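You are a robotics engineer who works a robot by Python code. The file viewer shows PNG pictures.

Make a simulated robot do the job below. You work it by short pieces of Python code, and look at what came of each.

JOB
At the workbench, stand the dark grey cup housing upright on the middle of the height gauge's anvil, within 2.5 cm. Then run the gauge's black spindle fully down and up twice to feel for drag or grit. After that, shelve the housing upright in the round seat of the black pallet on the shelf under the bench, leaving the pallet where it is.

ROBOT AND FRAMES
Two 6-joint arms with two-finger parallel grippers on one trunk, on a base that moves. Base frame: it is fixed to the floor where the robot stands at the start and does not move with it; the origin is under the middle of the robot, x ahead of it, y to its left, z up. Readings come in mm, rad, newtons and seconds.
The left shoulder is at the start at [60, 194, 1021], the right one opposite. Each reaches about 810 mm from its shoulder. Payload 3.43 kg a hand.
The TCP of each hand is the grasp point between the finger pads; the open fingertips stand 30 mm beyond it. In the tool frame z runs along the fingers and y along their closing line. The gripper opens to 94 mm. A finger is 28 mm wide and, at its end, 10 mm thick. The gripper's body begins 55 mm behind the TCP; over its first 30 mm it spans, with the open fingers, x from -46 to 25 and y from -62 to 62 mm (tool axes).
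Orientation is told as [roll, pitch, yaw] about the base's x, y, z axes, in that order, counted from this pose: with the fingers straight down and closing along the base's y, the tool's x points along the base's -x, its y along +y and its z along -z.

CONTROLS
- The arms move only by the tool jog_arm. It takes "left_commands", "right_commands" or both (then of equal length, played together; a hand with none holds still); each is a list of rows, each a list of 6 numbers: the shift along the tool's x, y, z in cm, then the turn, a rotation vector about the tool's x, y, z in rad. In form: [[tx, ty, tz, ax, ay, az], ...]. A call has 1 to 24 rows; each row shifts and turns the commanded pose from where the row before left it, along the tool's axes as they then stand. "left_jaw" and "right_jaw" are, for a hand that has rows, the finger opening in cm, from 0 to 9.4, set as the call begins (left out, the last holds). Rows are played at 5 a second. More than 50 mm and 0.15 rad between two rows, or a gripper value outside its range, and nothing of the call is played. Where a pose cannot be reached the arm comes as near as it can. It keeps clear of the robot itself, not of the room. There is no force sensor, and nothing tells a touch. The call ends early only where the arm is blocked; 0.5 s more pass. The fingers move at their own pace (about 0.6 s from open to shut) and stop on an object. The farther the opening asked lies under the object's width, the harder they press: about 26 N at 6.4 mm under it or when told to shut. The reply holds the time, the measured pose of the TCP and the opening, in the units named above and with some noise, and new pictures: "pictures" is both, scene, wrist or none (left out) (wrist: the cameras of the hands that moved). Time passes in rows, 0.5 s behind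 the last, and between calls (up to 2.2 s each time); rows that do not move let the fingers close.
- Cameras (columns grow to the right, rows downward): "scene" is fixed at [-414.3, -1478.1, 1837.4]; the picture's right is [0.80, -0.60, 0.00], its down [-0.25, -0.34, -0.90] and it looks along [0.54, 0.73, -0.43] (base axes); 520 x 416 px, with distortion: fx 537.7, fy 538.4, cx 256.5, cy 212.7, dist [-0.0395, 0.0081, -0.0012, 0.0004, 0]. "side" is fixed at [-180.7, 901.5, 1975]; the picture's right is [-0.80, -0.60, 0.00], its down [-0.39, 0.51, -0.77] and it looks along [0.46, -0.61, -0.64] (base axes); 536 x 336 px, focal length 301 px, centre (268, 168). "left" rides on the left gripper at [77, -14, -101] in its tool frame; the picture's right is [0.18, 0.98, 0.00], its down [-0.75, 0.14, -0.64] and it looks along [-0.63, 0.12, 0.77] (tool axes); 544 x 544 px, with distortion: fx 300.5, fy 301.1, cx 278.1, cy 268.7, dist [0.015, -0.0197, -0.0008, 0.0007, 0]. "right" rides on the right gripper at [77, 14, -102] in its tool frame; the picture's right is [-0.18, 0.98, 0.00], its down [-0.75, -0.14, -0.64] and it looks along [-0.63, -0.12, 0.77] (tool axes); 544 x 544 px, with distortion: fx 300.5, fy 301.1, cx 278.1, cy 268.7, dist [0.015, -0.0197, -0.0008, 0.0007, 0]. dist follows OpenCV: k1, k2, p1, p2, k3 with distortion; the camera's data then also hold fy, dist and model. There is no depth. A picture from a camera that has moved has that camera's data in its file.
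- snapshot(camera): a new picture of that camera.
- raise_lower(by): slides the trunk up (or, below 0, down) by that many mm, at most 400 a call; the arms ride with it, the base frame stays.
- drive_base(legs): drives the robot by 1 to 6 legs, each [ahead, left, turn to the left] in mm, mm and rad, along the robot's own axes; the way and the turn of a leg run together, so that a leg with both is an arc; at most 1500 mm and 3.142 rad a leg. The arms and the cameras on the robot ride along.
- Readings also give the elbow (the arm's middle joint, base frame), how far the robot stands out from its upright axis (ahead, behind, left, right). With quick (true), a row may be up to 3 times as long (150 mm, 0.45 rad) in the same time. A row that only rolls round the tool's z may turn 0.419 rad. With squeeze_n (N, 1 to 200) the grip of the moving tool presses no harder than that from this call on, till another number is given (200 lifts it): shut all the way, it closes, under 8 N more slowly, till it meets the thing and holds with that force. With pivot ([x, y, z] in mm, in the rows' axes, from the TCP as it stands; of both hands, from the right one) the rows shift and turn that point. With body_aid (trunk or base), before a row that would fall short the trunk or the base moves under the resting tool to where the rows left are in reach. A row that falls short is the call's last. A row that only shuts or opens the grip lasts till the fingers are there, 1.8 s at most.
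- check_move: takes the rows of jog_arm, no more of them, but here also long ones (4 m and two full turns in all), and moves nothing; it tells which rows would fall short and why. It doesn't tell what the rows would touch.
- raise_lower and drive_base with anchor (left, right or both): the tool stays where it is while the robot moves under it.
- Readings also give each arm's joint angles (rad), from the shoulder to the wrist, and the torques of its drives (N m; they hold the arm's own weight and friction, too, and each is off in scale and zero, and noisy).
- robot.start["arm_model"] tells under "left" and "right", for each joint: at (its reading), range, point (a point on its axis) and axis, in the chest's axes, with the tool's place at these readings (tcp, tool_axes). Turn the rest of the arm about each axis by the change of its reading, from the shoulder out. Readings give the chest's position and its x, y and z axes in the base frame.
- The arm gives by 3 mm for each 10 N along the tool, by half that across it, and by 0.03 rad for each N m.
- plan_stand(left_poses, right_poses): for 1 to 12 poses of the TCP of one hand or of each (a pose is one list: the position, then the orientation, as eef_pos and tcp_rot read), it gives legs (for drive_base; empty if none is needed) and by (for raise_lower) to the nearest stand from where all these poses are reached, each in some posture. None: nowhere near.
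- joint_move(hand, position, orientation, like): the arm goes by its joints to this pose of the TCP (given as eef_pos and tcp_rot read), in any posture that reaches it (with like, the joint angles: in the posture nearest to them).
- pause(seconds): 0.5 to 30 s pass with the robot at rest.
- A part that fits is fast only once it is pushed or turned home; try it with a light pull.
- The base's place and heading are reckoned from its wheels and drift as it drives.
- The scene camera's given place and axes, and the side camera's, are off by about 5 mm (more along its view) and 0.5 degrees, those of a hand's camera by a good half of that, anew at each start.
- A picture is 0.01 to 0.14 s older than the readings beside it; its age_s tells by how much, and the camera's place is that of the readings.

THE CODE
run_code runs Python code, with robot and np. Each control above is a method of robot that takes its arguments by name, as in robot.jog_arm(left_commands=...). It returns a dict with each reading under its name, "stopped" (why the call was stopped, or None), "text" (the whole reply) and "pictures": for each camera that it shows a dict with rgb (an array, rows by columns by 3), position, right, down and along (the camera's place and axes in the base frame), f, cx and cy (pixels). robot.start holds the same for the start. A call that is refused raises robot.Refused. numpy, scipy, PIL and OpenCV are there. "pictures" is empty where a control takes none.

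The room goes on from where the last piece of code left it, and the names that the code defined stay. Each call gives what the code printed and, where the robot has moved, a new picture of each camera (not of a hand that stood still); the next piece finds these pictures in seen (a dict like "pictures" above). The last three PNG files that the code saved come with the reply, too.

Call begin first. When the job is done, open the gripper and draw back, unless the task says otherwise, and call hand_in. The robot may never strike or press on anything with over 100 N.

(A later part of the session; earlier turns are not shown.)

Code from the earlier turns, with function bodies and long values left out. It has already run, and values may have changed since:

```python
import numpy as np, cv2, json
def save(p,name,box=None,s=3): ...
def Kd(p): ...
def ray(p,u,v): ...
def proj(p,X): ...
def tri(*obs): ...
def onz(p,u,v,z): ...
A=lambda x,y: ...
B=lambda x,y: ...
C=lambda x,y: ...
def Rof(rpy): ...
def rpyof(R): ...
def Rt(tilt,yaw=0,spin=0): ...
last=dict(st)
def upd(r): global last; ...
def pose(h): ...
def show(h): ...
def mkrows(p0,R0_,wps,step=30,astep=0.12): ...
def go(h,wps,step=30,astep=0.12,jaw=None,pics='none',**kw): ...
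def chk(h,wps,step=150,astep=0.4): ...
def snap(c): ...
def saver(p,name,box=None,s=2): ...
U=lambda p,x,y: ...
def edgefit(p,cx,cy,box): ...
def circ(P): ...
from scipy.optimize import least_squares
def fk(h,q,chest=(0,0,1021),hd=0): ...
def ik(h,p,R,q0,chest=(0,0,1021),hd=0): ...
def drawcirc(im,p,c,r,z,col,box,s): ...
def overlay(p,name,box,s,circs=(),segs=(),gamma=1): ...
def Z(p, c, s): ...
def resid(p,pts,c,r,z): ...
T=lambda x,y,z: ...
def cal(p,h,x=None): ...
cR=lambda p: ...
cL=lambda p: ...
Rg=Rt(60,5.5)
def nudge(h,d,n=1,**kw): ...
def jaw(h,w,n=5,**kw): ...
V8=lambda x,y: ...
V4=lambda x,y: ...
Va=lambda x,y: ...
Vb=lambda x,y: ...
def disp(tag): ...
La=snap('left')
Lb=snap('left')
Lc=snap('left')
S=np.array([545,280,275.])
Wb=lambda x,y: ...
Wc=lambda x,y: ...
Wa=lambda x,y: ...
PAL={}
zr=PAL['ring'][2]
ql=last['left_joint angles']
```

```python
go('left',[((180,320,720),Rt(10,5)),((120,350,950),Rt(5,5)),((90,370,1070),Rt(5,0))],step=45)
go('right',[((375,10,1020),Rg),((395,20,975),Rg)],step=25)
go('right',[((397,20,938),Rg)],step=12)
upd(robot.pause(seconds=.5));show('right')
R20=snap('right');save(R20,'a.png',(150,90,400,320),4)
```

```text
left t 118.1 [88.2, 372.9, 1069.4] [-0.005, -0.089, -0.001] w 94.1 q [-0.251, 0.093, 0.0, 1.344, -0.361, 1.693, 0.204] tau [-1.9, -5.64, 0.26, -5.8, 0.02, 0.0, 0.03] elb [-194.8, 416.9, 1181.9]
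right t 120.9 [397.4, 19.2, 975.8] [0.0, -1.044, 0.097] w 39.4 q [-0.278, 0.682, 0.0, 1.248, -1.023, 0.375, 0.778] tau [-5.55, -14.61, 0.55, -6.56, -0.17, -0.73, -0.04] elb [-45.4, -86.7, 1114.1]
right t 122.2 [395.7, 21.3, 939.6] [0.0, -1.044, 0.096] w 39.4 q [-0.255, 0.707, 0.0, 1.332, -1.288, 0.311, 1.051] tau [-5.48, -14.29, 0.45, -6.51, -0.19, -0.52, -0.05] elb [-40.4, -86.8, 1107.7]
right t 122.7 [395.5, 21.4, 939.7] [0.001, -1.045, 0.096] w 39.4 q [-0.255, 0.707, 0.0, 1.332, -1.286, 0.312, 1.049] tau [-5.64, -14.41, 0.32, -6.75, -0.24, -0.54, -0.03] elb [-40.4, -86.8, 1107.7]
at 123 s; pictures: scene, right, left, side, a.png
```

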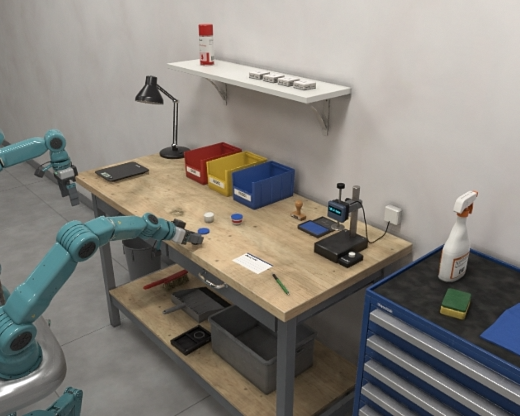

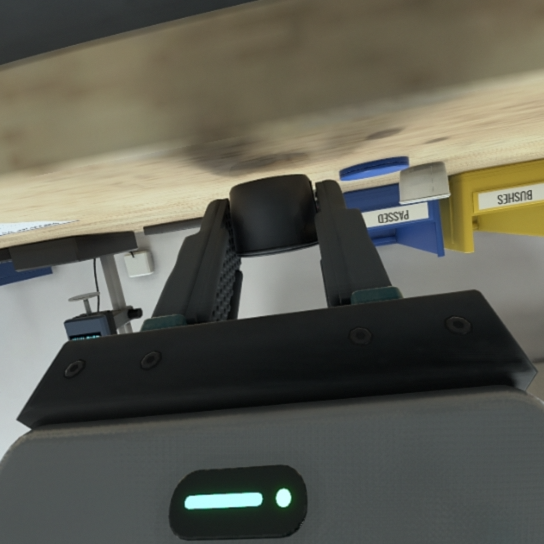

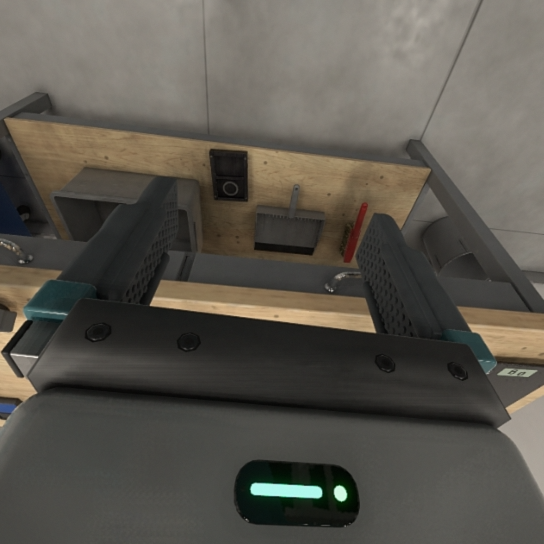

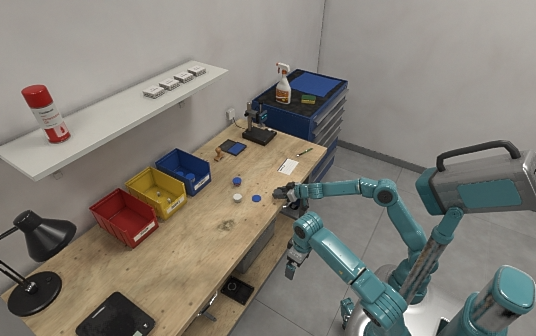

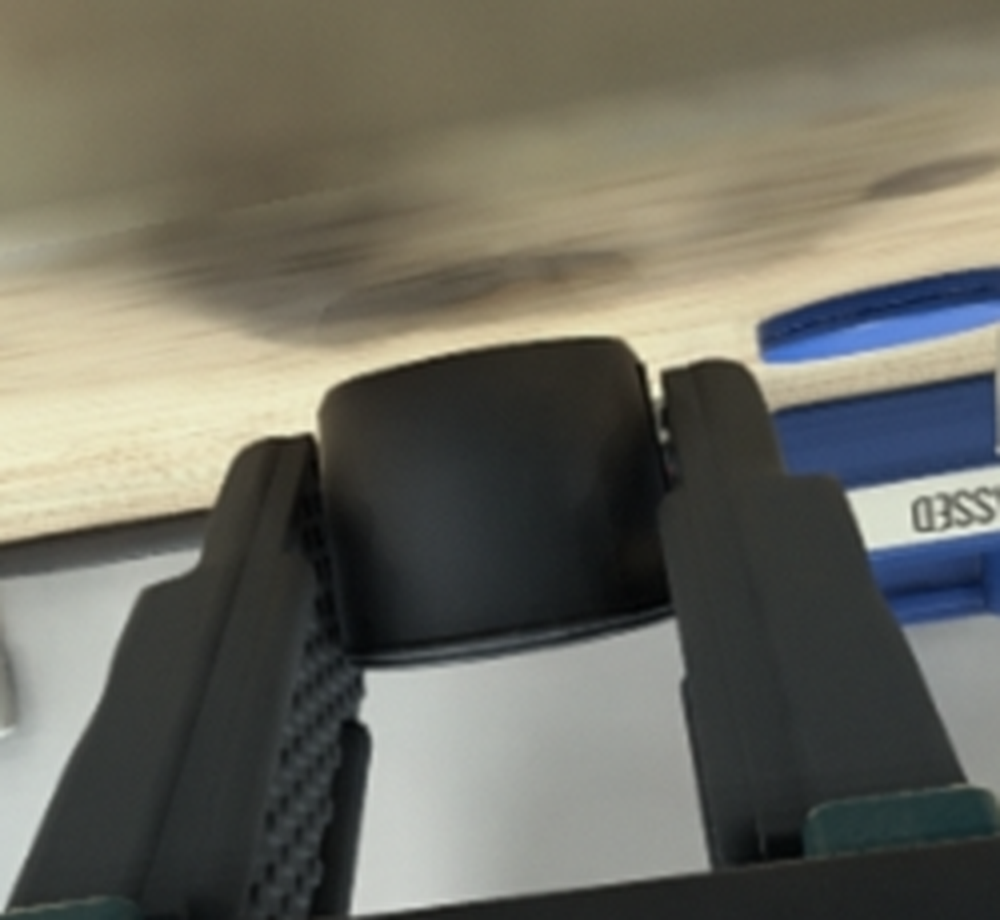

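```python
def tq(h,n=3):
    T=[]
    for i in range(n):
        upd(robot.pause(seconds=.5));T.append(last[h+'_joint torques'])
    return np.mean(T,0)
nudge('right',(0,0,-5),2);t0=tq('right',2);print(t0.round(2),last['right_eef_pos'])
for i in range(7):
    nudge('right',(0,0,-1.3),1);t=tq('right',1);d=t-t0;print('  d',d.round(2),last['right_eef_pos'])
    if d[3]>0.7 and d[1]>0.9: break
R21=snap('right');save(R21,'a.png',(150,90,400,320),4)
```

```text
right t 123.4 [396.4, 21.3, 933.2] [0.001, -1.045, 0.094] w 39.4 q [-0.251, 0.71, 0.0, 1.342, -1.332, 0.305, 1.094] tau [-5.64, -14.22, 0.53, -6.52, -0.2, -0.52, -0.02] elb [-39.1, -88.3, 1106.2]
[ -5.56 -14.36   0.44  -6.73  -0.27  -0.49   0.  ] [396.3, 21.4, 933.5]
right t 124.9 [396.0, 20.4, 933.1] [0.001, -1.045, 0.094] w 39.4 q [-0.25, 0.714, 0.0, 1.34, -1.332, 0.304, 1.094] tau [-5.73, -14.55, 0.42, -6.28, -0.36, -0.53, 0.04] elb [-40.3, -85.8, 1108.3]
  d [-0.06  0.04  0.06 -0.07 -0.01  0.01 -0.  ] [395.7, 20.6, 933.1]
right t 126.1 [396.5, 22.0, 931.2] [-0.001, -1.045, 0.096] w 39.4 q [-0.248, 0.714, 0.0, 1.344, -1.351, 0.302, 1.112] tau [-5.37, -13.91, 0.4, -6.44, -0.34, -0.55, 0.05] elb [-40.4, -85.6, 1103.9]
  d [-0.06  0.01  0.11 -0.09  0.    0.02  0.  ] [396.5, 22.1, 931.1]
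right t 127.1 [395.6, 21.4, 931.0] [0.001, -1.045, 0.096] w 39.4 q [-0.248, 0.716, 0.0, 1.347, -1.36, 0.3, 1.122] tau [-5.2, -13.99, 0.43, -6.12, -0.32, -0.49, 0.0] elb [-40.4, -85.6, 1103.9]
  d [0.24 0.5  0.   0.42 0.01 0.14 0.  ] [395.6, 21.4, 930.9]
right t 128.1 [395.5, 21.4, 930.9] [0.003, -1.047, 0.092] w 39.4 q [-0.248, 0.716, 0.0, 1.347, -1.367, 0.298, 1.129] tau [-4.8, -12.81, 0.49, -5.69, -0.2, -0.4, -0.03] elb [-40.4, -85.6, 1103.9]
  d [ 0.5   1.65 -0.03  1.34  0.1   0.29 -0.04] [395.5, 21.3, 930.9]
at 129 s; pictures: scene, right, side, a.png
```

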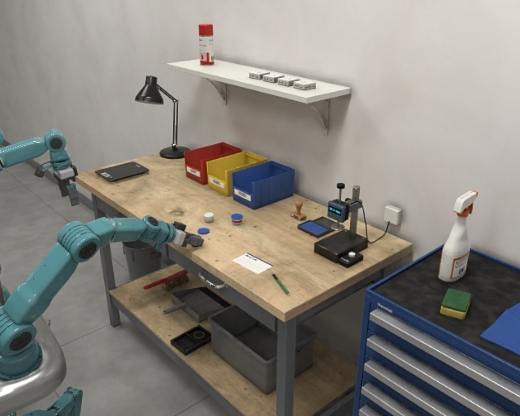

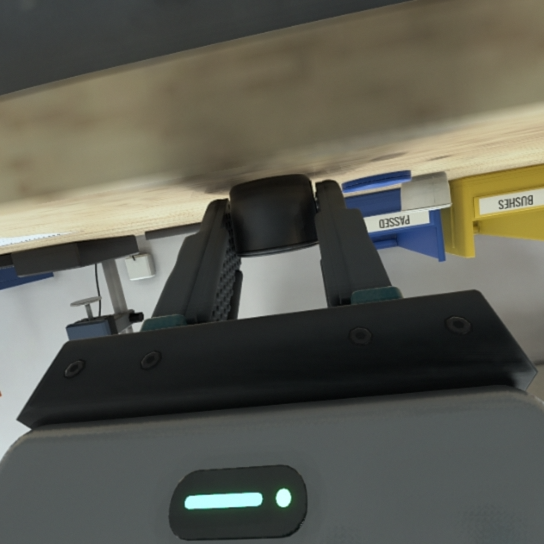

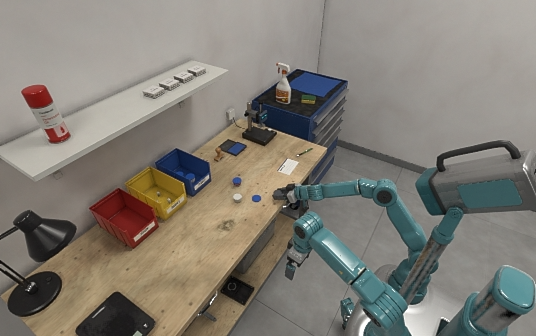

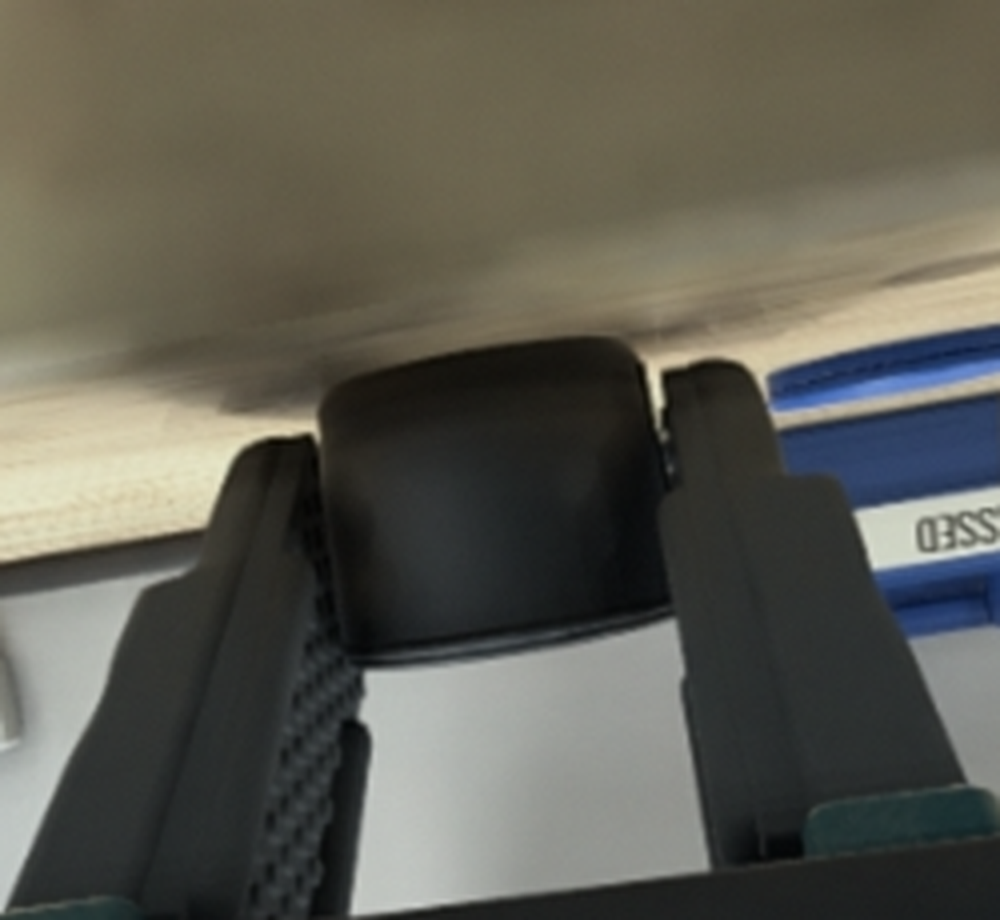

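```python
nudge('right',(0,0,1),1)
jaw('right',7.0,4)
p,R=pose('right')
go('right',[(p-50*Rg[:,2],Rg),((290,-20,1010),Rg)],step=15)
go('right',[((200,-130,1040),Rt(35,5)),((20,-150,1050),Rt(5,0))],step=40)
r=upd(robot.drive_base(legs=[[215,-70,0]]));print(last['robot x, y, heading'],last['chest position'],last['stands out']);show('left');show('right')
go('left',[((370,140,1040),Rt(10,5))],step=40,jaw=7.0)
Ld=snap('left')
go('left',[((385,20,1010),Rt(15,6))],step=30)
Le=snap('left')
cup=np.array([413,23.])
for p,n in((Ld,'a.png'),(Le,'b.png')):
    u,v=proj(cL(p),[*cup,920]).astype(int);print(u,v)
    overlay(cL(p),n,(u-70,v-70,u+70,v+70),7,[(cup,20,929.5)])
```

```text
right t 129.0 [395.5, 21.3, 930.9] [0.001, -1.045, 0.094] w 39.4 q [-0.248, 0.716, 0.0, 1.347, -1.363, 0.298, 1.126] tau [-5.53, -13.7, 0.48, -6.09, -0.2, -0.17, -0.03] elb [-40.4, -85.6, 1103.9]
right t 130.1 [395.4, 21.4, 930.8] [-0.012, -1.051, 0.105] w 70.3 q [-0.248, 0.714, 0.0, 1.354, -1.405, 0.298, 1.162] tau [-5.6, -14.21, 0.46, -6.69, -0.29, -0.42, 0.0] elb [-39.3, -89.3, 1108.7]
right t 132.9 [291.6, -20.3, 1006.6] [0.0, -1.047, 0.096] w 70.3 q [-0.279, 0.295, 0.0, 1.728, -1.253, 0.337, 1.025] tau [-3.87, -9.29, 0.41, -7.08, -0.19, -0.47, -0.02] elb [-149.7, -135.7, 1170.2]
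right t 135.1 [20.1, -148.5, 1051.1] [0.007, -0.091, 0.0] w 70.3 q [-0.185, -0.126, 0.0, 1.611, -0.353, 1.621, 0.126] tau [-1.58, -3.35, 0.56, -5.88, -0.08, 0.03, -0.04] elb [-274.8, -171.3, 1184.4]
[-105.6, 59.1, -0.022] [-108.4, 58.9, 881.8] [448.0, 311.0, 356.0, 368.0]
left t 139.1 [305.0, 297.6, 1068.5] [-0.003, -0.089, -0.006] w 94.1 q [-0.251, 0.096, 0.0, 1.342, -0.363, 1.695, 0.206] tau [-1.86, -5.81, 0.34, -5.44, 0.06, -0.1, -0.06] elb [19.3, 343.4, 1187.8]
right t 139.1 [232.7, -224.6, 1050.8] [0.005, -0.09, -0.007] w 70.3 q [-0.185, -0.122, 0.0, 1.611, -0.354, 1.623, 0.129] tau [-1.82, -3.9, 0.48, -5.68, -0.02, -0.07, 0.01] elb [-59.8, -245.9, 1182.8]
left t 140.8 [369.1, 139.3, 1042.7] [-0.001, -0.176, 0.089] w 69.8 q [-0.534, 0.408, 0.0, 1.201, -0.405, 1.566, 0.623] tau [-2.3, -9.55, 0.19, -5.65, 0.04, -0.15, -0.11] elb [96.6, 267.6, 1172.0]
left t 142.2 [385.9, 20.1, 1008.1] [0.002, -0.262, 0.103] w 69.8 q [-0.707, 0.641, 0.0, 1.082, -0.461, 1.475, 0.845] tau [-2.82, -12.38, 0.27, -5.95, -0.06, -0.18, -0.08] elb [121.9, 194.0, 1152.2]
110 136
275 177
at 142 s; pictures: scene, right, left, side, a.png, b.png
```

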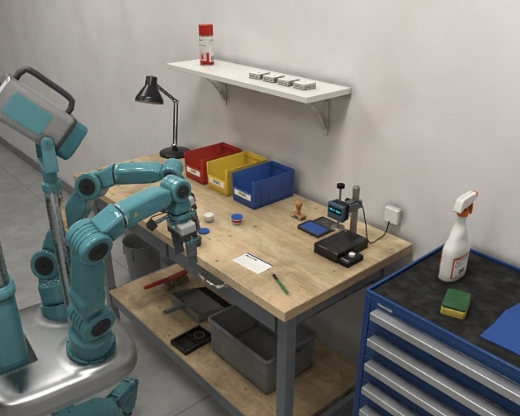

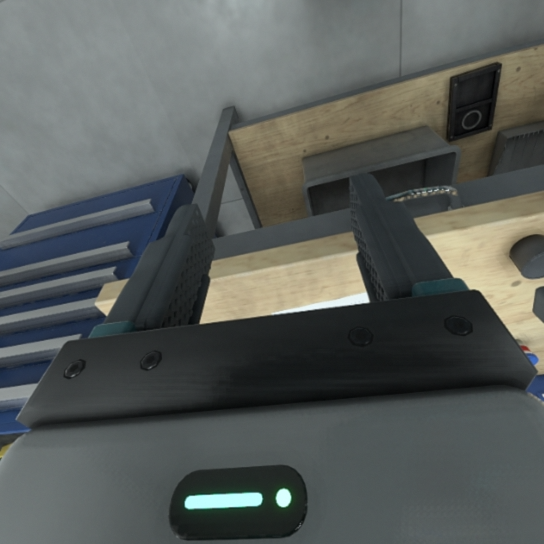

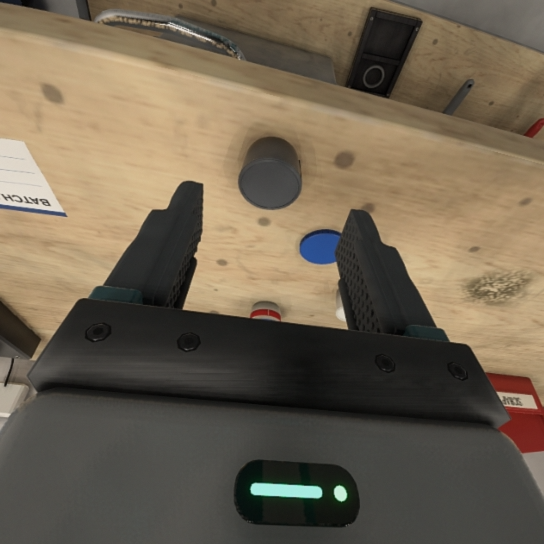

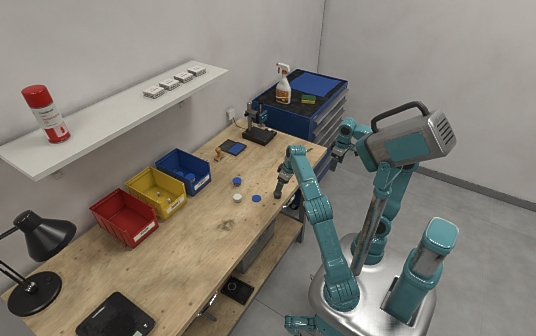

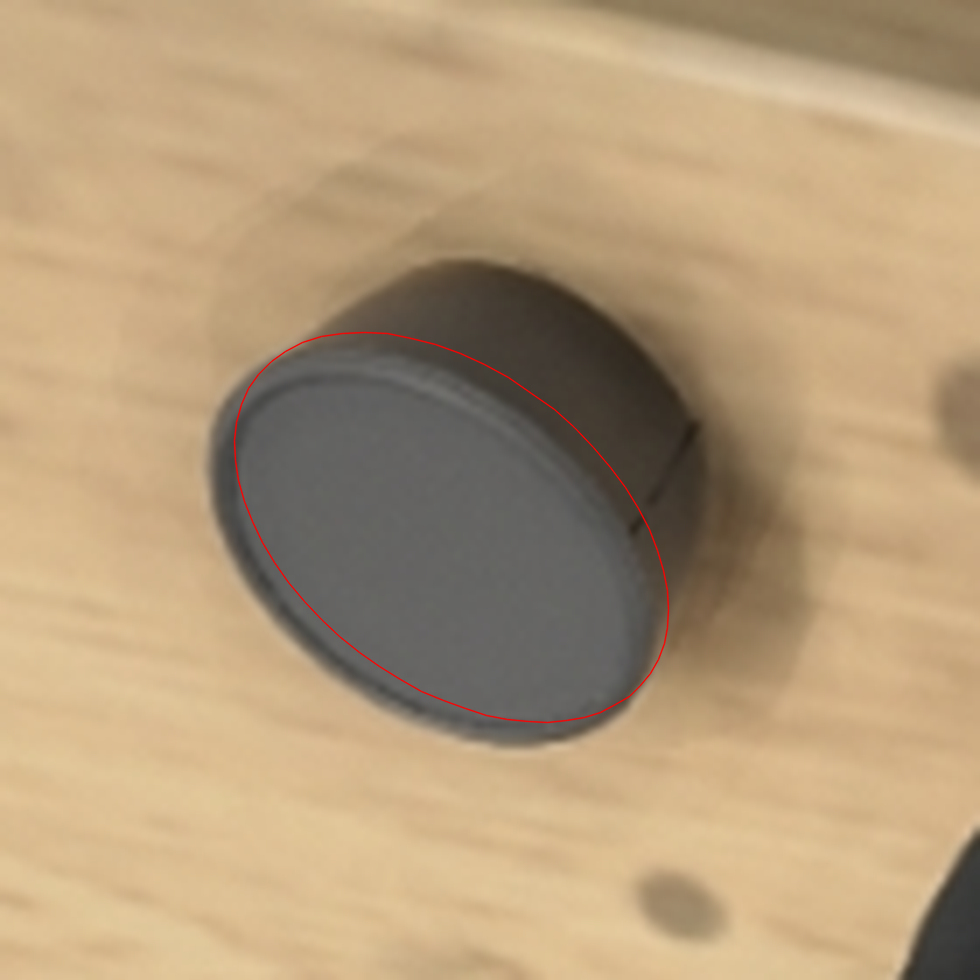

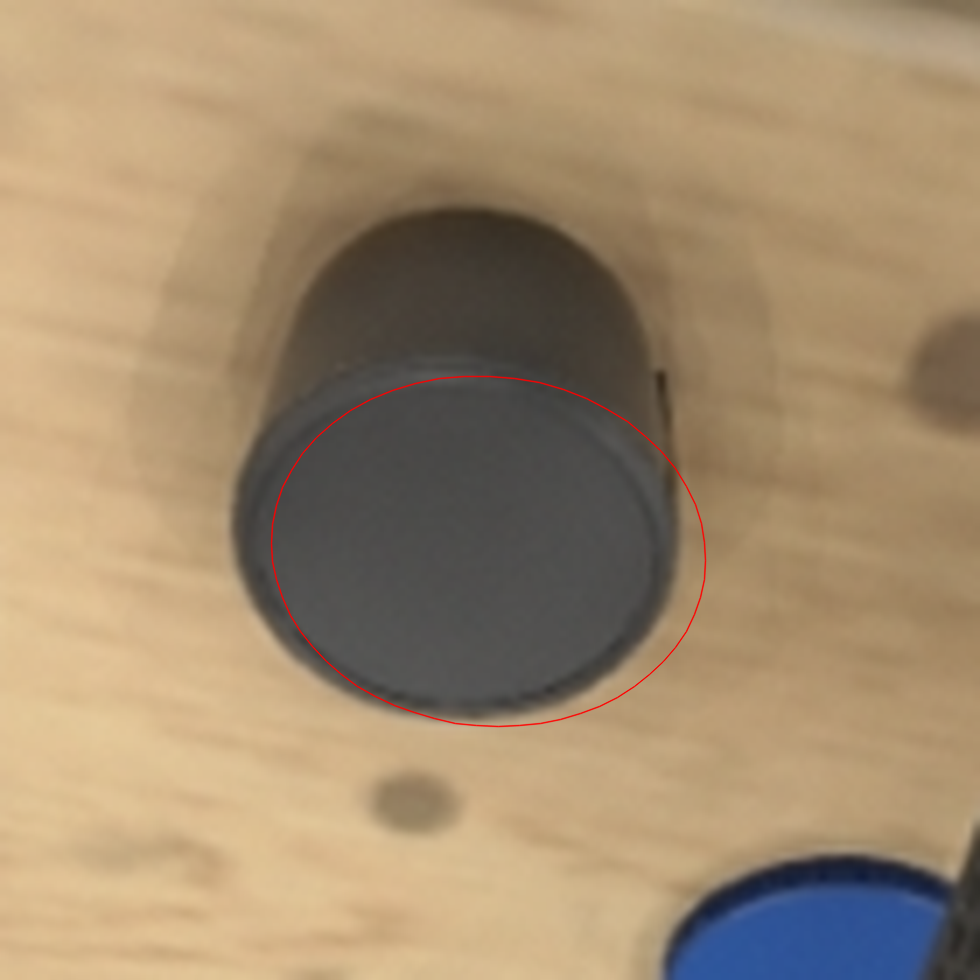

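```python
md=lambda x,y:(110-70+(x+.5)/7-.5,136-70+(y+.5)/7-.5)
me=lambda x,y:(275-70+(x+.5)/7-.5,177-70+(y+.5)/7-.5)
ed=[md(*q) for q in[(207,465),(230,390),(330,342),(450,372),(560,452),(640,555),(658,630),(620,712),(520,748),(400,718),(290,635),(225,540)]]
ee=[me(*q) for q in[(231,520),(262,428),(340,375),(450,353),(560,382),(640,448),(678,545),(650,635),(570,700),(470,722),(360,698),(270,625)]]
s=least_squares(lambda x:np.r_[resid(cL(Ld),ed,x[:2],x[3],x[2]),resid(cL(Le),ee,x[:2],x[3],x[2])],[413,20,929,20.5],diff_step=1e-4);print(s.x,np.abs(s.fun).mean())
cup=s.x[:2].copy()
print('knot',tri((cL(Ld),*md(680,905)),(cL(Le),*me(414,802))))
Rl=Rt(15,6);f6=np.array([np.cos(np.radians(6)),np.sin(np.radians(6)),0]);l6=np.array([-f6[1],f6[0],0])
Gl=np.r_[cup,946.5]-6.6*f6
go('left',[(Gl-35*Rl[:,2],Rl),(Gl,Rl)],step=10)
upd(robot.pause(seconds=.5));show('left')
Lf=snap('left')
overlay(cL(Lf),'a.png',(170,110,380,300),5,[(cup,20.5,s.x[2]),(cup,18.5,s.x[2]-29)])
```

```text
[416.15047964  19.82306504 926.79535794  21.0973205 ] 1.2382106019279842
knot (array([479.2,  29.4, 897.8]), [1.2, 1.2])
left t 144.3 [409.0, 18.4, 946.1] [-0.001, -0.26, 0.101] w 69.8 q [-0.646, 0.686, 0.0, 1.21, -0.478, 1.293, 0.869] tau [-3.11, -12.74, 0.19, -6.41, -0.07, -0.07, -0.09] elb [140.2, 191.8, 1138.8]
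left t 144.8 [409.1, 18.4, 946.6] [-0.001, -0.26, 0.101] w 69.8 q [-0.646, 0.688, 0.0, 1.208, -0.478, 1.295, 0.869] tau [-3.24, -13.01, 0.08, -6.42, -0.1, -0.14, -0.05] elb [140.2, 191.8, 1138.8]
at 145 s; pictures: scene, left, side, a.png
```

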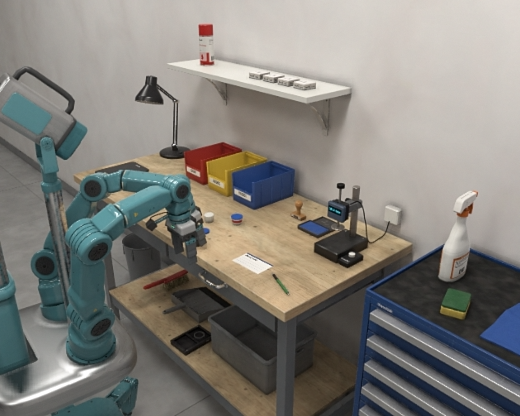

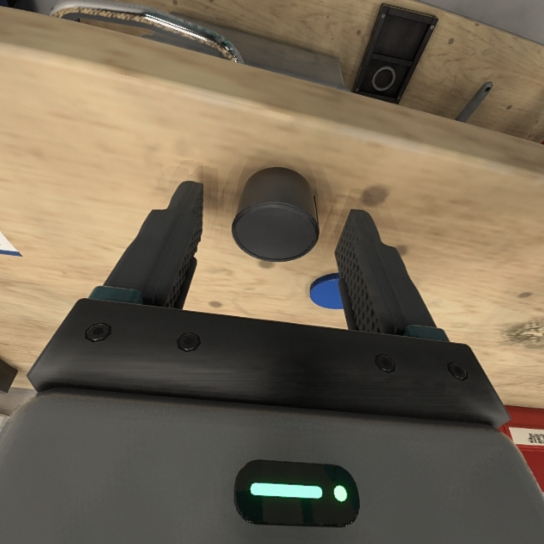

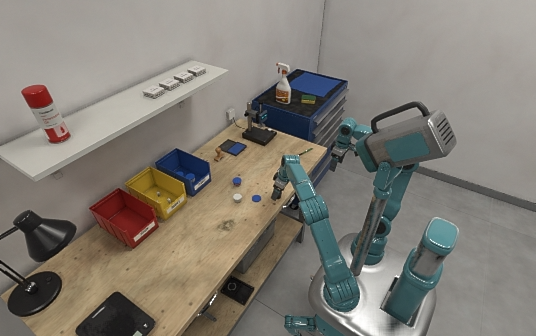

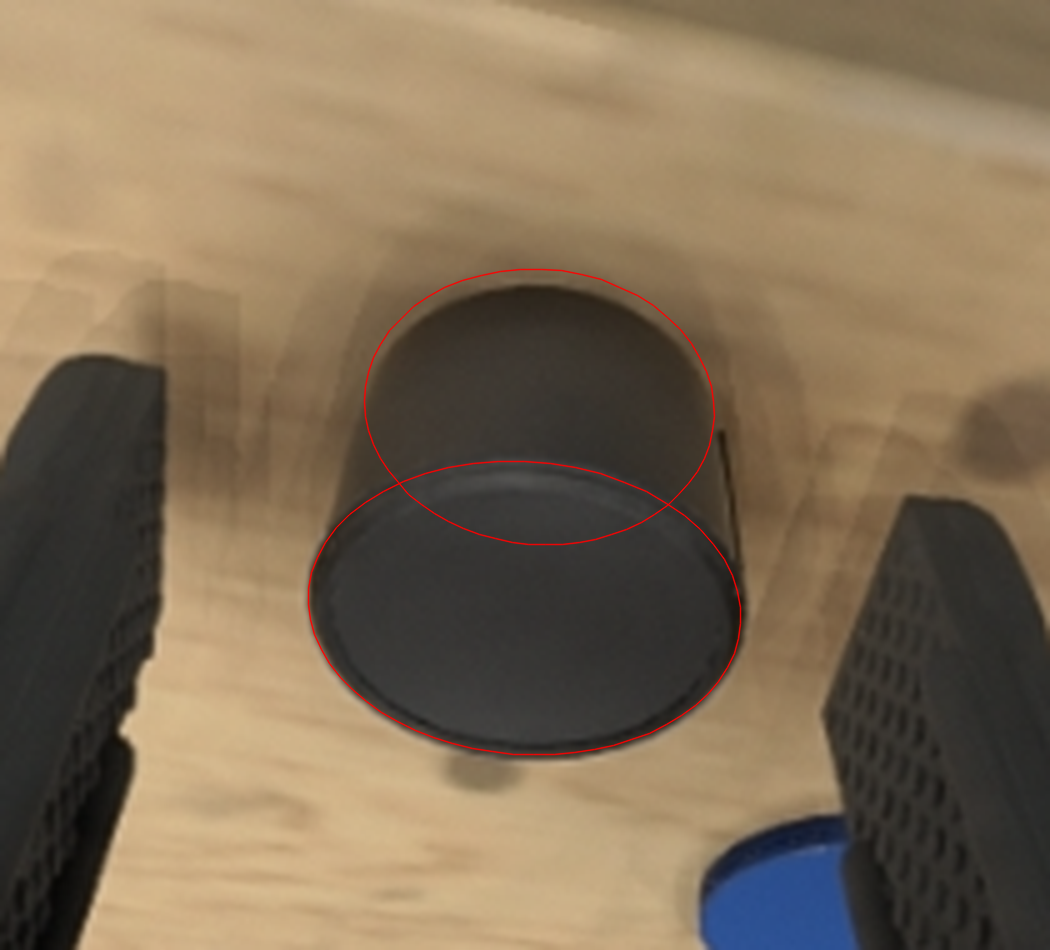

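```python
nudge('left',(0,0.6,-0.8),1)
jaw('left',0,7,squeeze_n=18)
upd(robot.pause(seconds=.5));show('left')
GL=pose('left');Lg=snap('left')
nudge('left',(0,0,45),4);upd(robot.pause(seconds=.5))
Lh=snap('left')
overlay(cL(Lg),'a.png',(170,110,380,300),5,[(cup,20.5,s.x[2]),(cup,18.5,s.x[2]-29)])
save(Lh,'b.png',(170,110,380,300),5)
```

```text
left t 145.5 [410.1, 19.5, 945.0] [-0.001, -0.26, 0.101] w 69.8 q [-0.644, 0.688, 0.0, 1.21, -0.478, 1.292, 0.867] tau [-3.04, -13.35, 0.15, -6.19, -0.07, -0.17, -0.1] elb [136.6, 194.2, 1139.7]
left t 147.8 [410.1, 19.6, 945.0] [-0.001, -0.26, 0.101] w 39.2 q [-0.644, 0.688, 0.0, 1.21, -0.478, 1.292, 0.867] tau [-3.23, -12.97, 0.29, -6.46, -0.11, -0.1, -0.06] elb [136.6, 194.2, 1139.7]
left t 148.3 [410.1, 19.6, 945.0] [-0.001, -0.26, 0.101] w 39.2 q [-0.644, 0.688, 0.0, 1.21, -0.478, 1.292, 0.867] tau [-3.21, -12.93, 0.35, -6.45, -0.12, -0.11, -0.05] elb [136.6, 194.2, 1139.7]
left t 149.5 [408.9, 18.5, 991.8] [-0.001, -0.26, 0.101] w 39.2 q [-0.668, 0.703, 0.0, 1.03, -0.461, 1.449, 0.813] tau [-3.47, -13.41, 0.4, -6.44, -0.16, -0.08, 0.03] elb [139.2, 187.1, 1138.8]
at 150 s; pictures: scene, left, side, a.png, b.png
```

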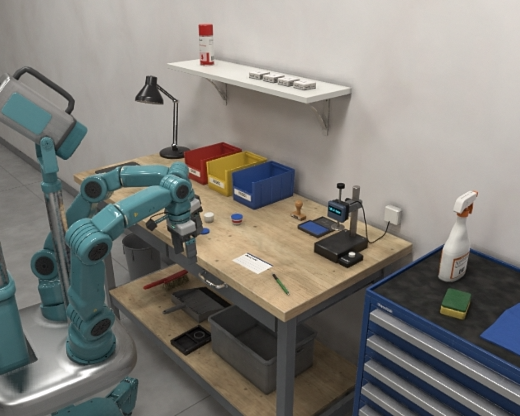

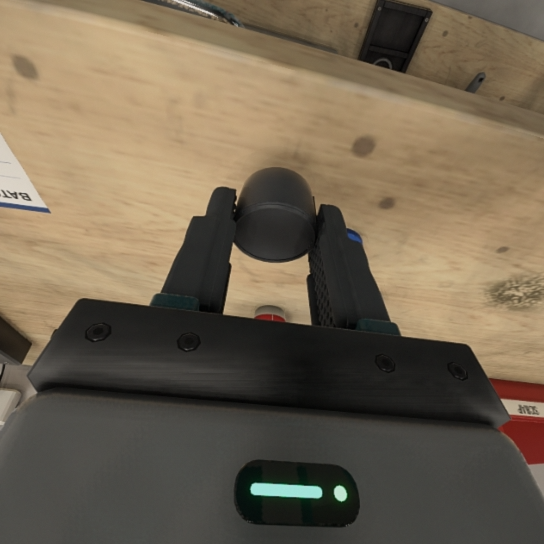

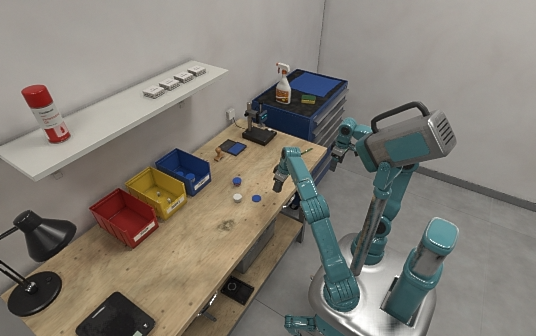

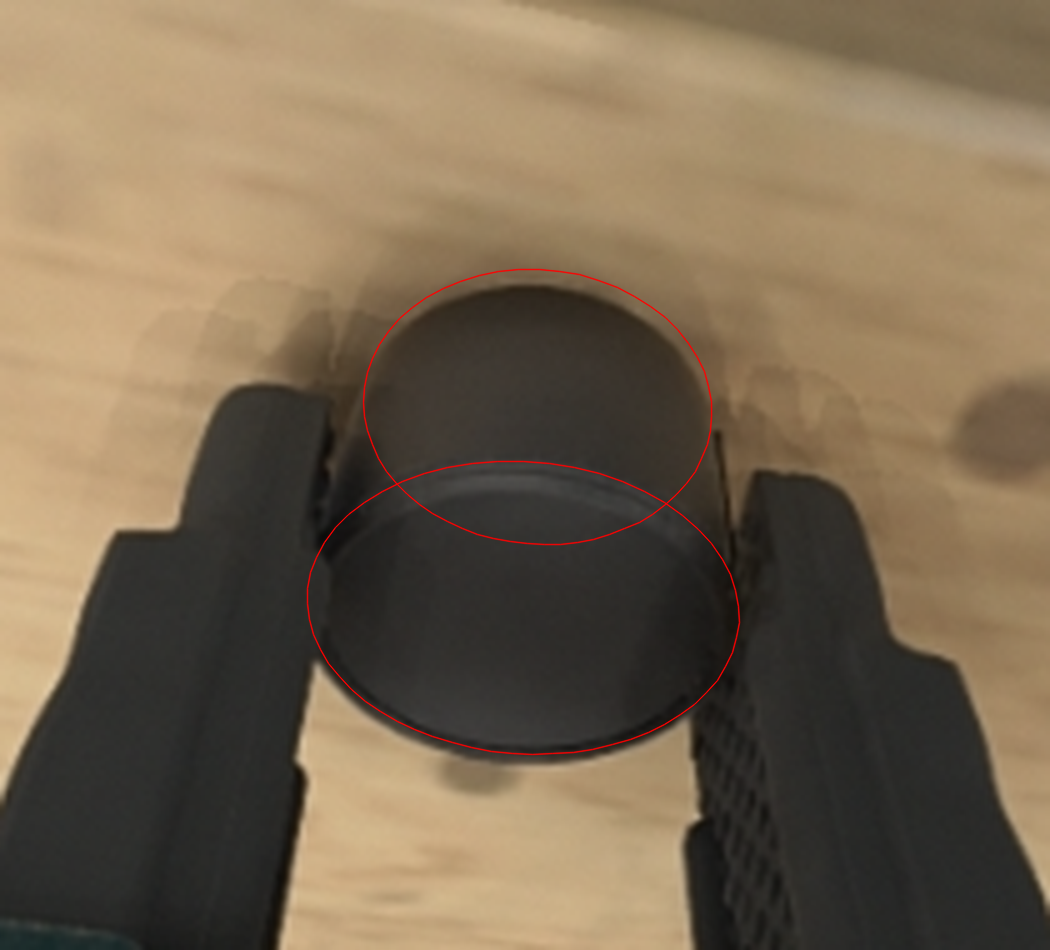

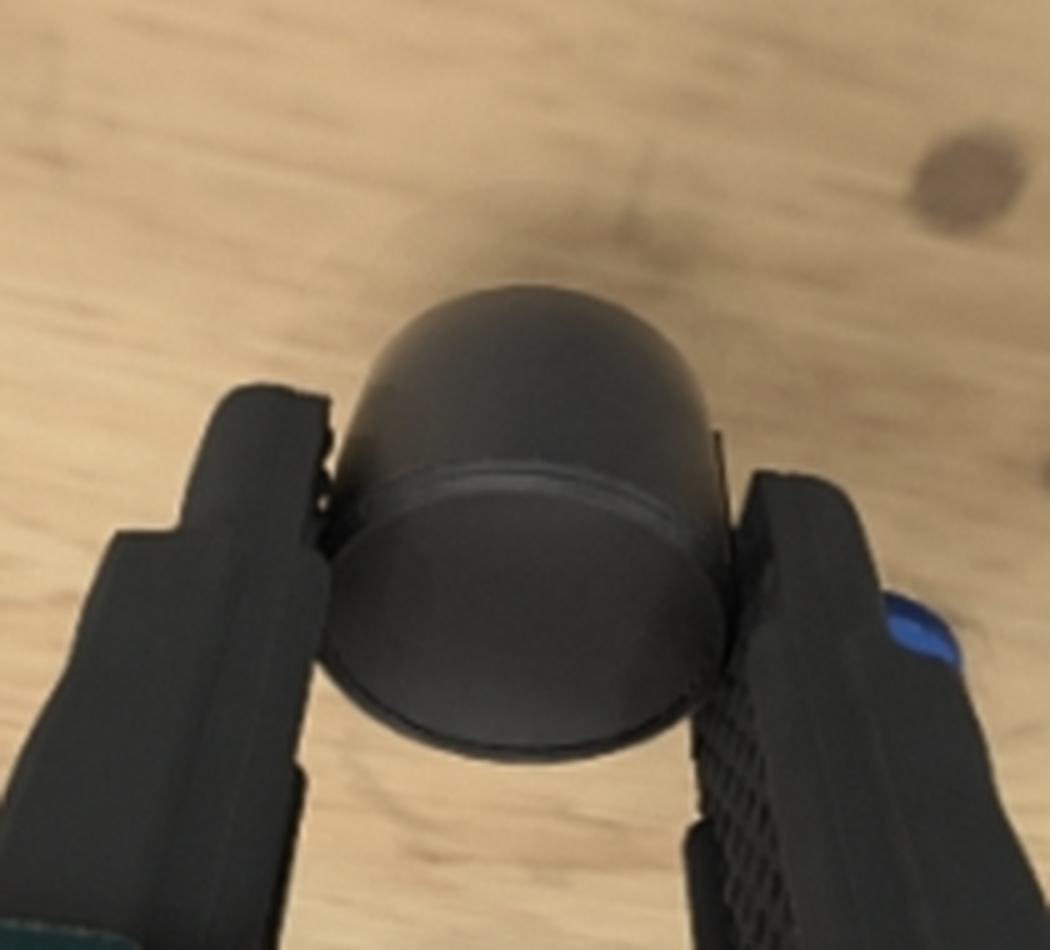

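```python
Rl=GL[1]
go('left',[((360,120,1020),Rl),((245,260,1000),Rl)],step=30)
r=upd(robot.raise_lower(by=-300));print(r['text'])
```

```text
left t 152.8 [244.0, 260.5, 999.5] [-0.001, -0.26, 0.101] w 39.2 q [-0.401, -0.197, 0.0, 1.963, -0.466, 1.302, 0.59] tau [-1.09, -1.44, 0.27, -6.58, -0.12, -0.11, 0.03] elb [-68.3, 371.1, 1178.5]
clock: 156.9
left_eef_pos: [244.8, 261.6, 698.6]
left_tcp_rot: [-0.001, -0.26, 0.101]
left_gripper_width: 39.2
left_joint angles: [-0.4, -0.197, 0.0, 1.965, -0.466, 1.299, 0.59]
left_joint torques: [-0.34, -1.84, 0.37, -5.88, -0.09, -0.25, -0.05]
left_elbow: [-66.6, 370.7, 879.2]
right_eef_pos: [232.4, -223.9, 751.6]
right_tcp_rot: [0.005, -0.088, -0.003]
right_gripper_width: 70.3
right_joint angles: [-0.183, -0.122, 0.0, 1.614, -0.354, 1.62, 0.129]
right_joint torques: [-1.34, -4.37, 0.45, -5.5, 0.03, -0.15, -0.01]
right_elbow: [-57.3, -245.9, 886.4]
trunk travel left (down, up): [-11.0, 579.0]
robot x, y, heading: [-105.4, 59.0, -0.022]
stands out: [388.0, 311.0, 384.0, 369.0]
chest position: [-107.6, 58.4, 583.7]
chest axes: [[0.9997, -0.0226, 0.0], [0.0226, 0.9997, 0.0], [0.0, 0.0, 1.0]]
at 157 s; pictures: scene, right, left, side
```

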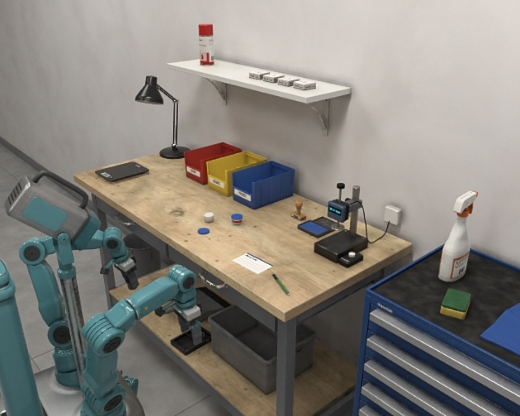

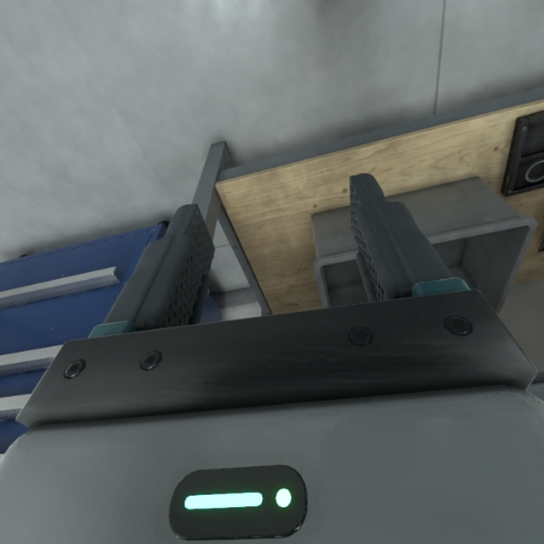

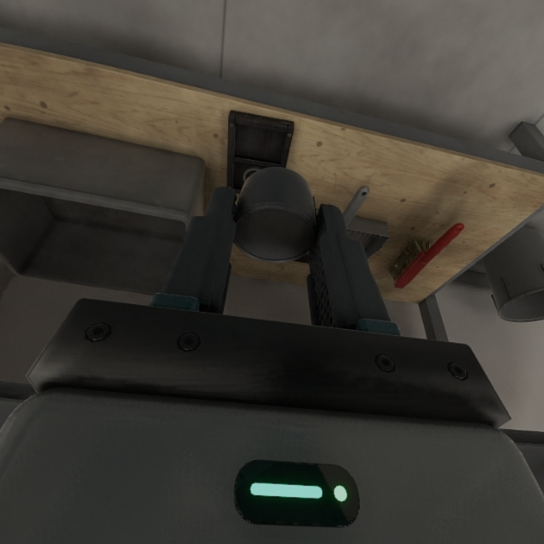

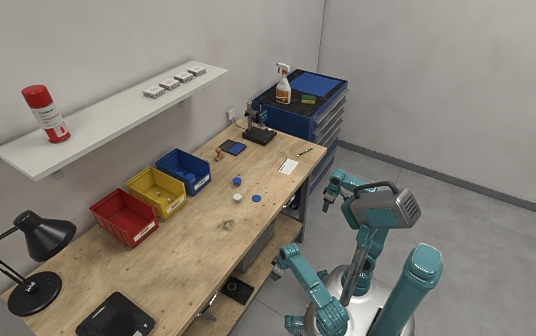

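```python
wp=[((290,280,520),Rl),((380,300,420),Rl),((500,330,385),Rl)]
q=last['left_joint angles']
for p,R in wp+[((545,281,410),Rl),((540,275,303),Rl)]:
    q,e=ik('left',np.array(p),R,q,last['chest position'],0.0226);pts=fk('left',q,last['chest position'],0.0226)[2];print(p,q,e,pts[3].round(),pts[5].round())
r=chk('left',wp)
if 'every row' in r['text']:
    go('left',wp,step=25);upd(robot.pause(seconds=.6));Li=snap('left')
    S=np.array([548,276,266.])
    u,v=proj(cL(Li),S).astype(int);print(u,v)
    overlay(cL(Li),'a.png',(u-110,v-130,u+110,v+70),5,gamma=.6)
```

```text
(290, 280, 520) [-0.11  0.12  0.    2.26 -0.68  0.64  0.68] 0.0 [ 18. 355. 880.] [238. 276. 719.]
(380, 300, 420) [ 0.05  0.54  0.    2.   -0.87  0.46  0.75] 0.0 [139. 355. 820.] [329. 295. 618.]
(500, 330, 385) [ 0.11  0.88  0.    1.4  -0.57  0.63  0.35] 0.0 [212. 348. 739.] [448. 324. 583.]
(545, 281, 410) [ 0.    1.    0.    1.12 -0.5   0.81  0.34] 0.0 [234. 309. 718.] [493. 275. 608.]
(540, 275, 303) [ 0.06  1.19  0.    1.12 -0.61  0.63  0.43] 0.0 [255. 308. 658.] [487. 270. 499.]
every row is in reach
left t 161.4 [498.8, 328.9, 385.2] [-0.001, -0.262, 0.101] w 39.2 q [0.161, 0.833, 0.0, 1.459, -0.593, 0.6, 0.372] tau [-4.41, -16.36, 0.23, -4.73, -0.05, -0.23, 0.0] elb [211.4, 349.5, 746.4]
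196 154
at 162 s; pictures: scene, left, side, a.png
```

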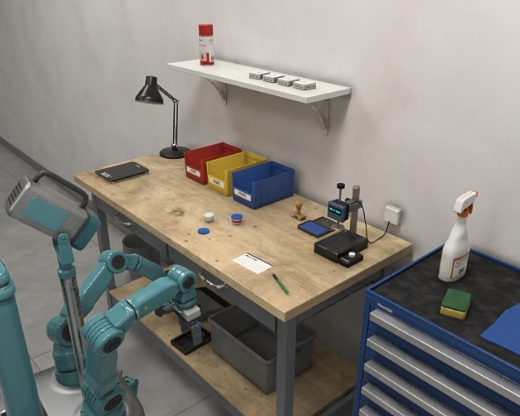

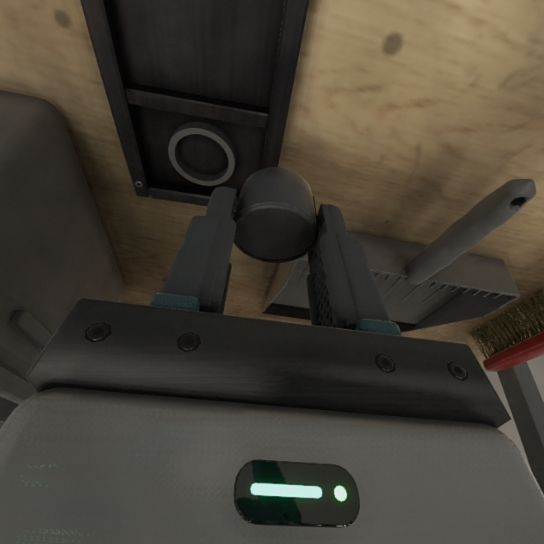

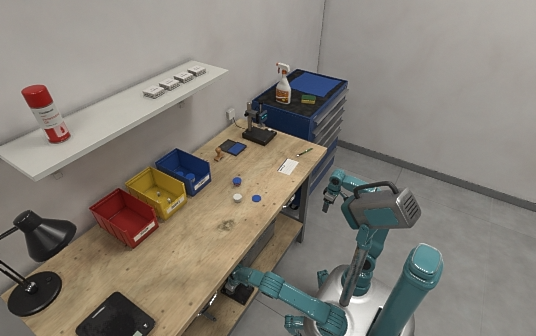

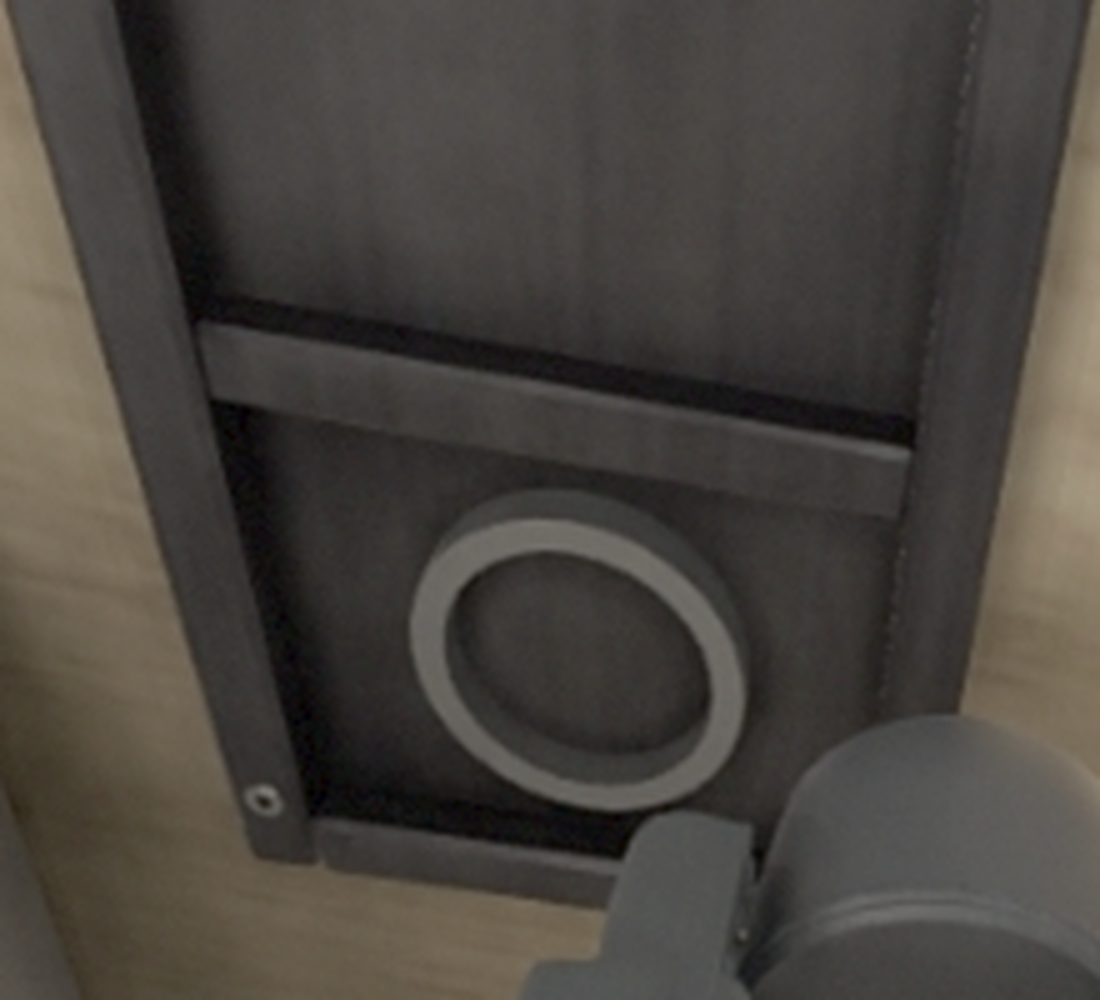

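```python
from scipy.ndimage import map_coordinates, gaussian_filter
views=[Li]
for p in[(560,335,365),(548,280,395),(575,280,360)]:
    go('left',[(p,Rl)],step=20);upd(robot.pause(seconds=.7));views.append(snap('left'))
def ringedges(P,c,z,ri=20.5,ro=26,w=3.0,n=72):
    g=gaussian_filter(np.asarray(P['rgb']).astype(float).mean(2),0.6)
    I=[];O=[]
    for t in np.linspace(0,2*np.pi,n,endpoint=False):
        for r0,sg,Lst in((ri,1,I),(ro,-1,O)):
            rr=np.arange(r0-w,r0+w,.05)
            uv=proj(P,np.c_[c[0]+rr*np.cos(t),c[1]+rr*np.sin(t),np.full(len(rr),z)])
            if uv.min()<2 or uv.max()>541: continue
            v=map_coordinates(g,[uv[:,1],uv[:,0]],order=3);d=sg*np.gradient(v);k=np.argmax(d)
            if 3<k<len(rr)-4 and d[k]>0.35: Lst.append(uv[k])
    return np.array(I),np.array(O)
def onzs(P,uv,z):
    K,d=Kd(P);xy=cv2.undistortPoints(np.array(uv,float)[:,None],K,d)[:,0]
    r=xy[:,:1]*np.array(P['right'])+xy[:,1:]*np.array(P['down'])+np.array(P['along']);o=np.array(P['position'])
    return o+r*((z-o[2])/r[:,2:])
def centre0(P,guess,z):
    g=gaussian_filter(np.asarray(P['rgb']).astype(float).mean(2),1);t=np.linspace(0,2*np.pi,48,endpoint=False);best=None
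    for dx in np.arange(-12,12.1,1):
        for dy in np.arange(-12,12.1,1):
            f=lambda r:map_coordinates(g,proj(P,np.c_[guess[0]+dx+r*np.cos(t),guess[1]+dy+r*np.sin(t),np.full(48,z)])[:,::-1].T,order=1)
            sc_=np.median(f(23.2)-.5*f(17)-.5*f(29.5))
            if best is None or sc_>best[0]:best=(sc_,guess[0]+dx,guess[1]+dy)
    return np.array(best[1:])
E=[]
for P in views:
    Pc=cL(P);c=centre0(Pc,(548,278),266);I,O=ringedges(Pc,c,266);E.append((Pc,I,O))
    print(c,len(I),len(O),circ(onzs(Pc,I,266)),circ(onzs(Pc,O,266)))
def fr(x,E=E):
    return np.concatenate([np.r_[np.linalg.norm(onzs(P,I,x[2])[:,:2]-x[:2],axis=1)-x[3],np.linalg.norm(onzs(P,O,x[2])[:,:2]-x[:2],axis=1)-x[4]] for P,I,O in E])
sr=least_squares(fr,[548,278,266,20,26],loss='soft_l1',f_scale=.5);print(sr.x,np.abs(sr.fun).mean())
ring=sr.x
for P,n in zip(views[1:],'abc'):
    u,v=proj(cL(P),ring[:3]).astype(int)
    overlay(cL(P),n+'.png',(u-80,max(0,v-80),u+80,v+80),5,[(ring,ring[3],ring[2]),(ring,ring[4],ring[2]),(ring,ring[3],ring[2]-7)],gamma=.6)
```

```text
left t 163.3 [559.1, 336.8, 366.9] [-0.001, -0.262, 0.101] w 39.2 q [0.168, 1.061, 0.0, 1.04, -0.471, 0.763, 0.209] tau [-4.69, -18.35, 0.21, -5.3, -0.04, -0.26, 0.02] elb [247.9, 333.1, 685.8]
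left t 165.2 [548.2, 280.1, 394.9] [0.0, -0.262, 0.101] w 39.2 q [0.054, 0.986, 0.0, 1.169, -0.529, 0.761, 0.372] tau [-4.8, -17.5, 0.36, -5.38, 0.05, -0.13, -0.1] elb [242.7, 310.3, 717.3]
left t 167.0 [575.4, 279.7, 359.8] [-0.001, -0.26, 0.104] w 39.2 q [0.073, 1.154, 0.0, 0.937, -0.49, 0.81, 0.304] tau [-5.67, -18.66, 0.31, -5.53, -0.05, -0.26, 0.0] elb [259.9, 298.0, 667.3]
[551. 280.] 72 72 (array([550.7, 279.7]), np.float64(20.0), np.float64(0.09)) (array([550.7, 279.7]), np.float64(24.7), np.float64(0.11))
[553. 280.] 72 72 (array([553., 280.]), np.float64(20.0), np.float64(0.06)) (array([553.1, 280.1]), np.float64(24.7), np.float64(0.07))
[553. 280.] 72 72 (array([552.5, 280.2]), np.float64(20.0), np.float64(0.06)) (array([552.5, 280.2]), np.float64(24.7), np.float64(0.07))
[552. 280.] 72 72 (array([552.7, 280. ]), np.float64(20.0), np.float64(0.06)) (array([552.6, 280. ]), np.float64(24.6), np.float64(0.07))
[553.41206797 280.06192688 264.11774389  20.23231688  24.89303163] 0.4254365832641765
at 168 s; pictures: scene, left, side, a.png, b.png, c.png
```

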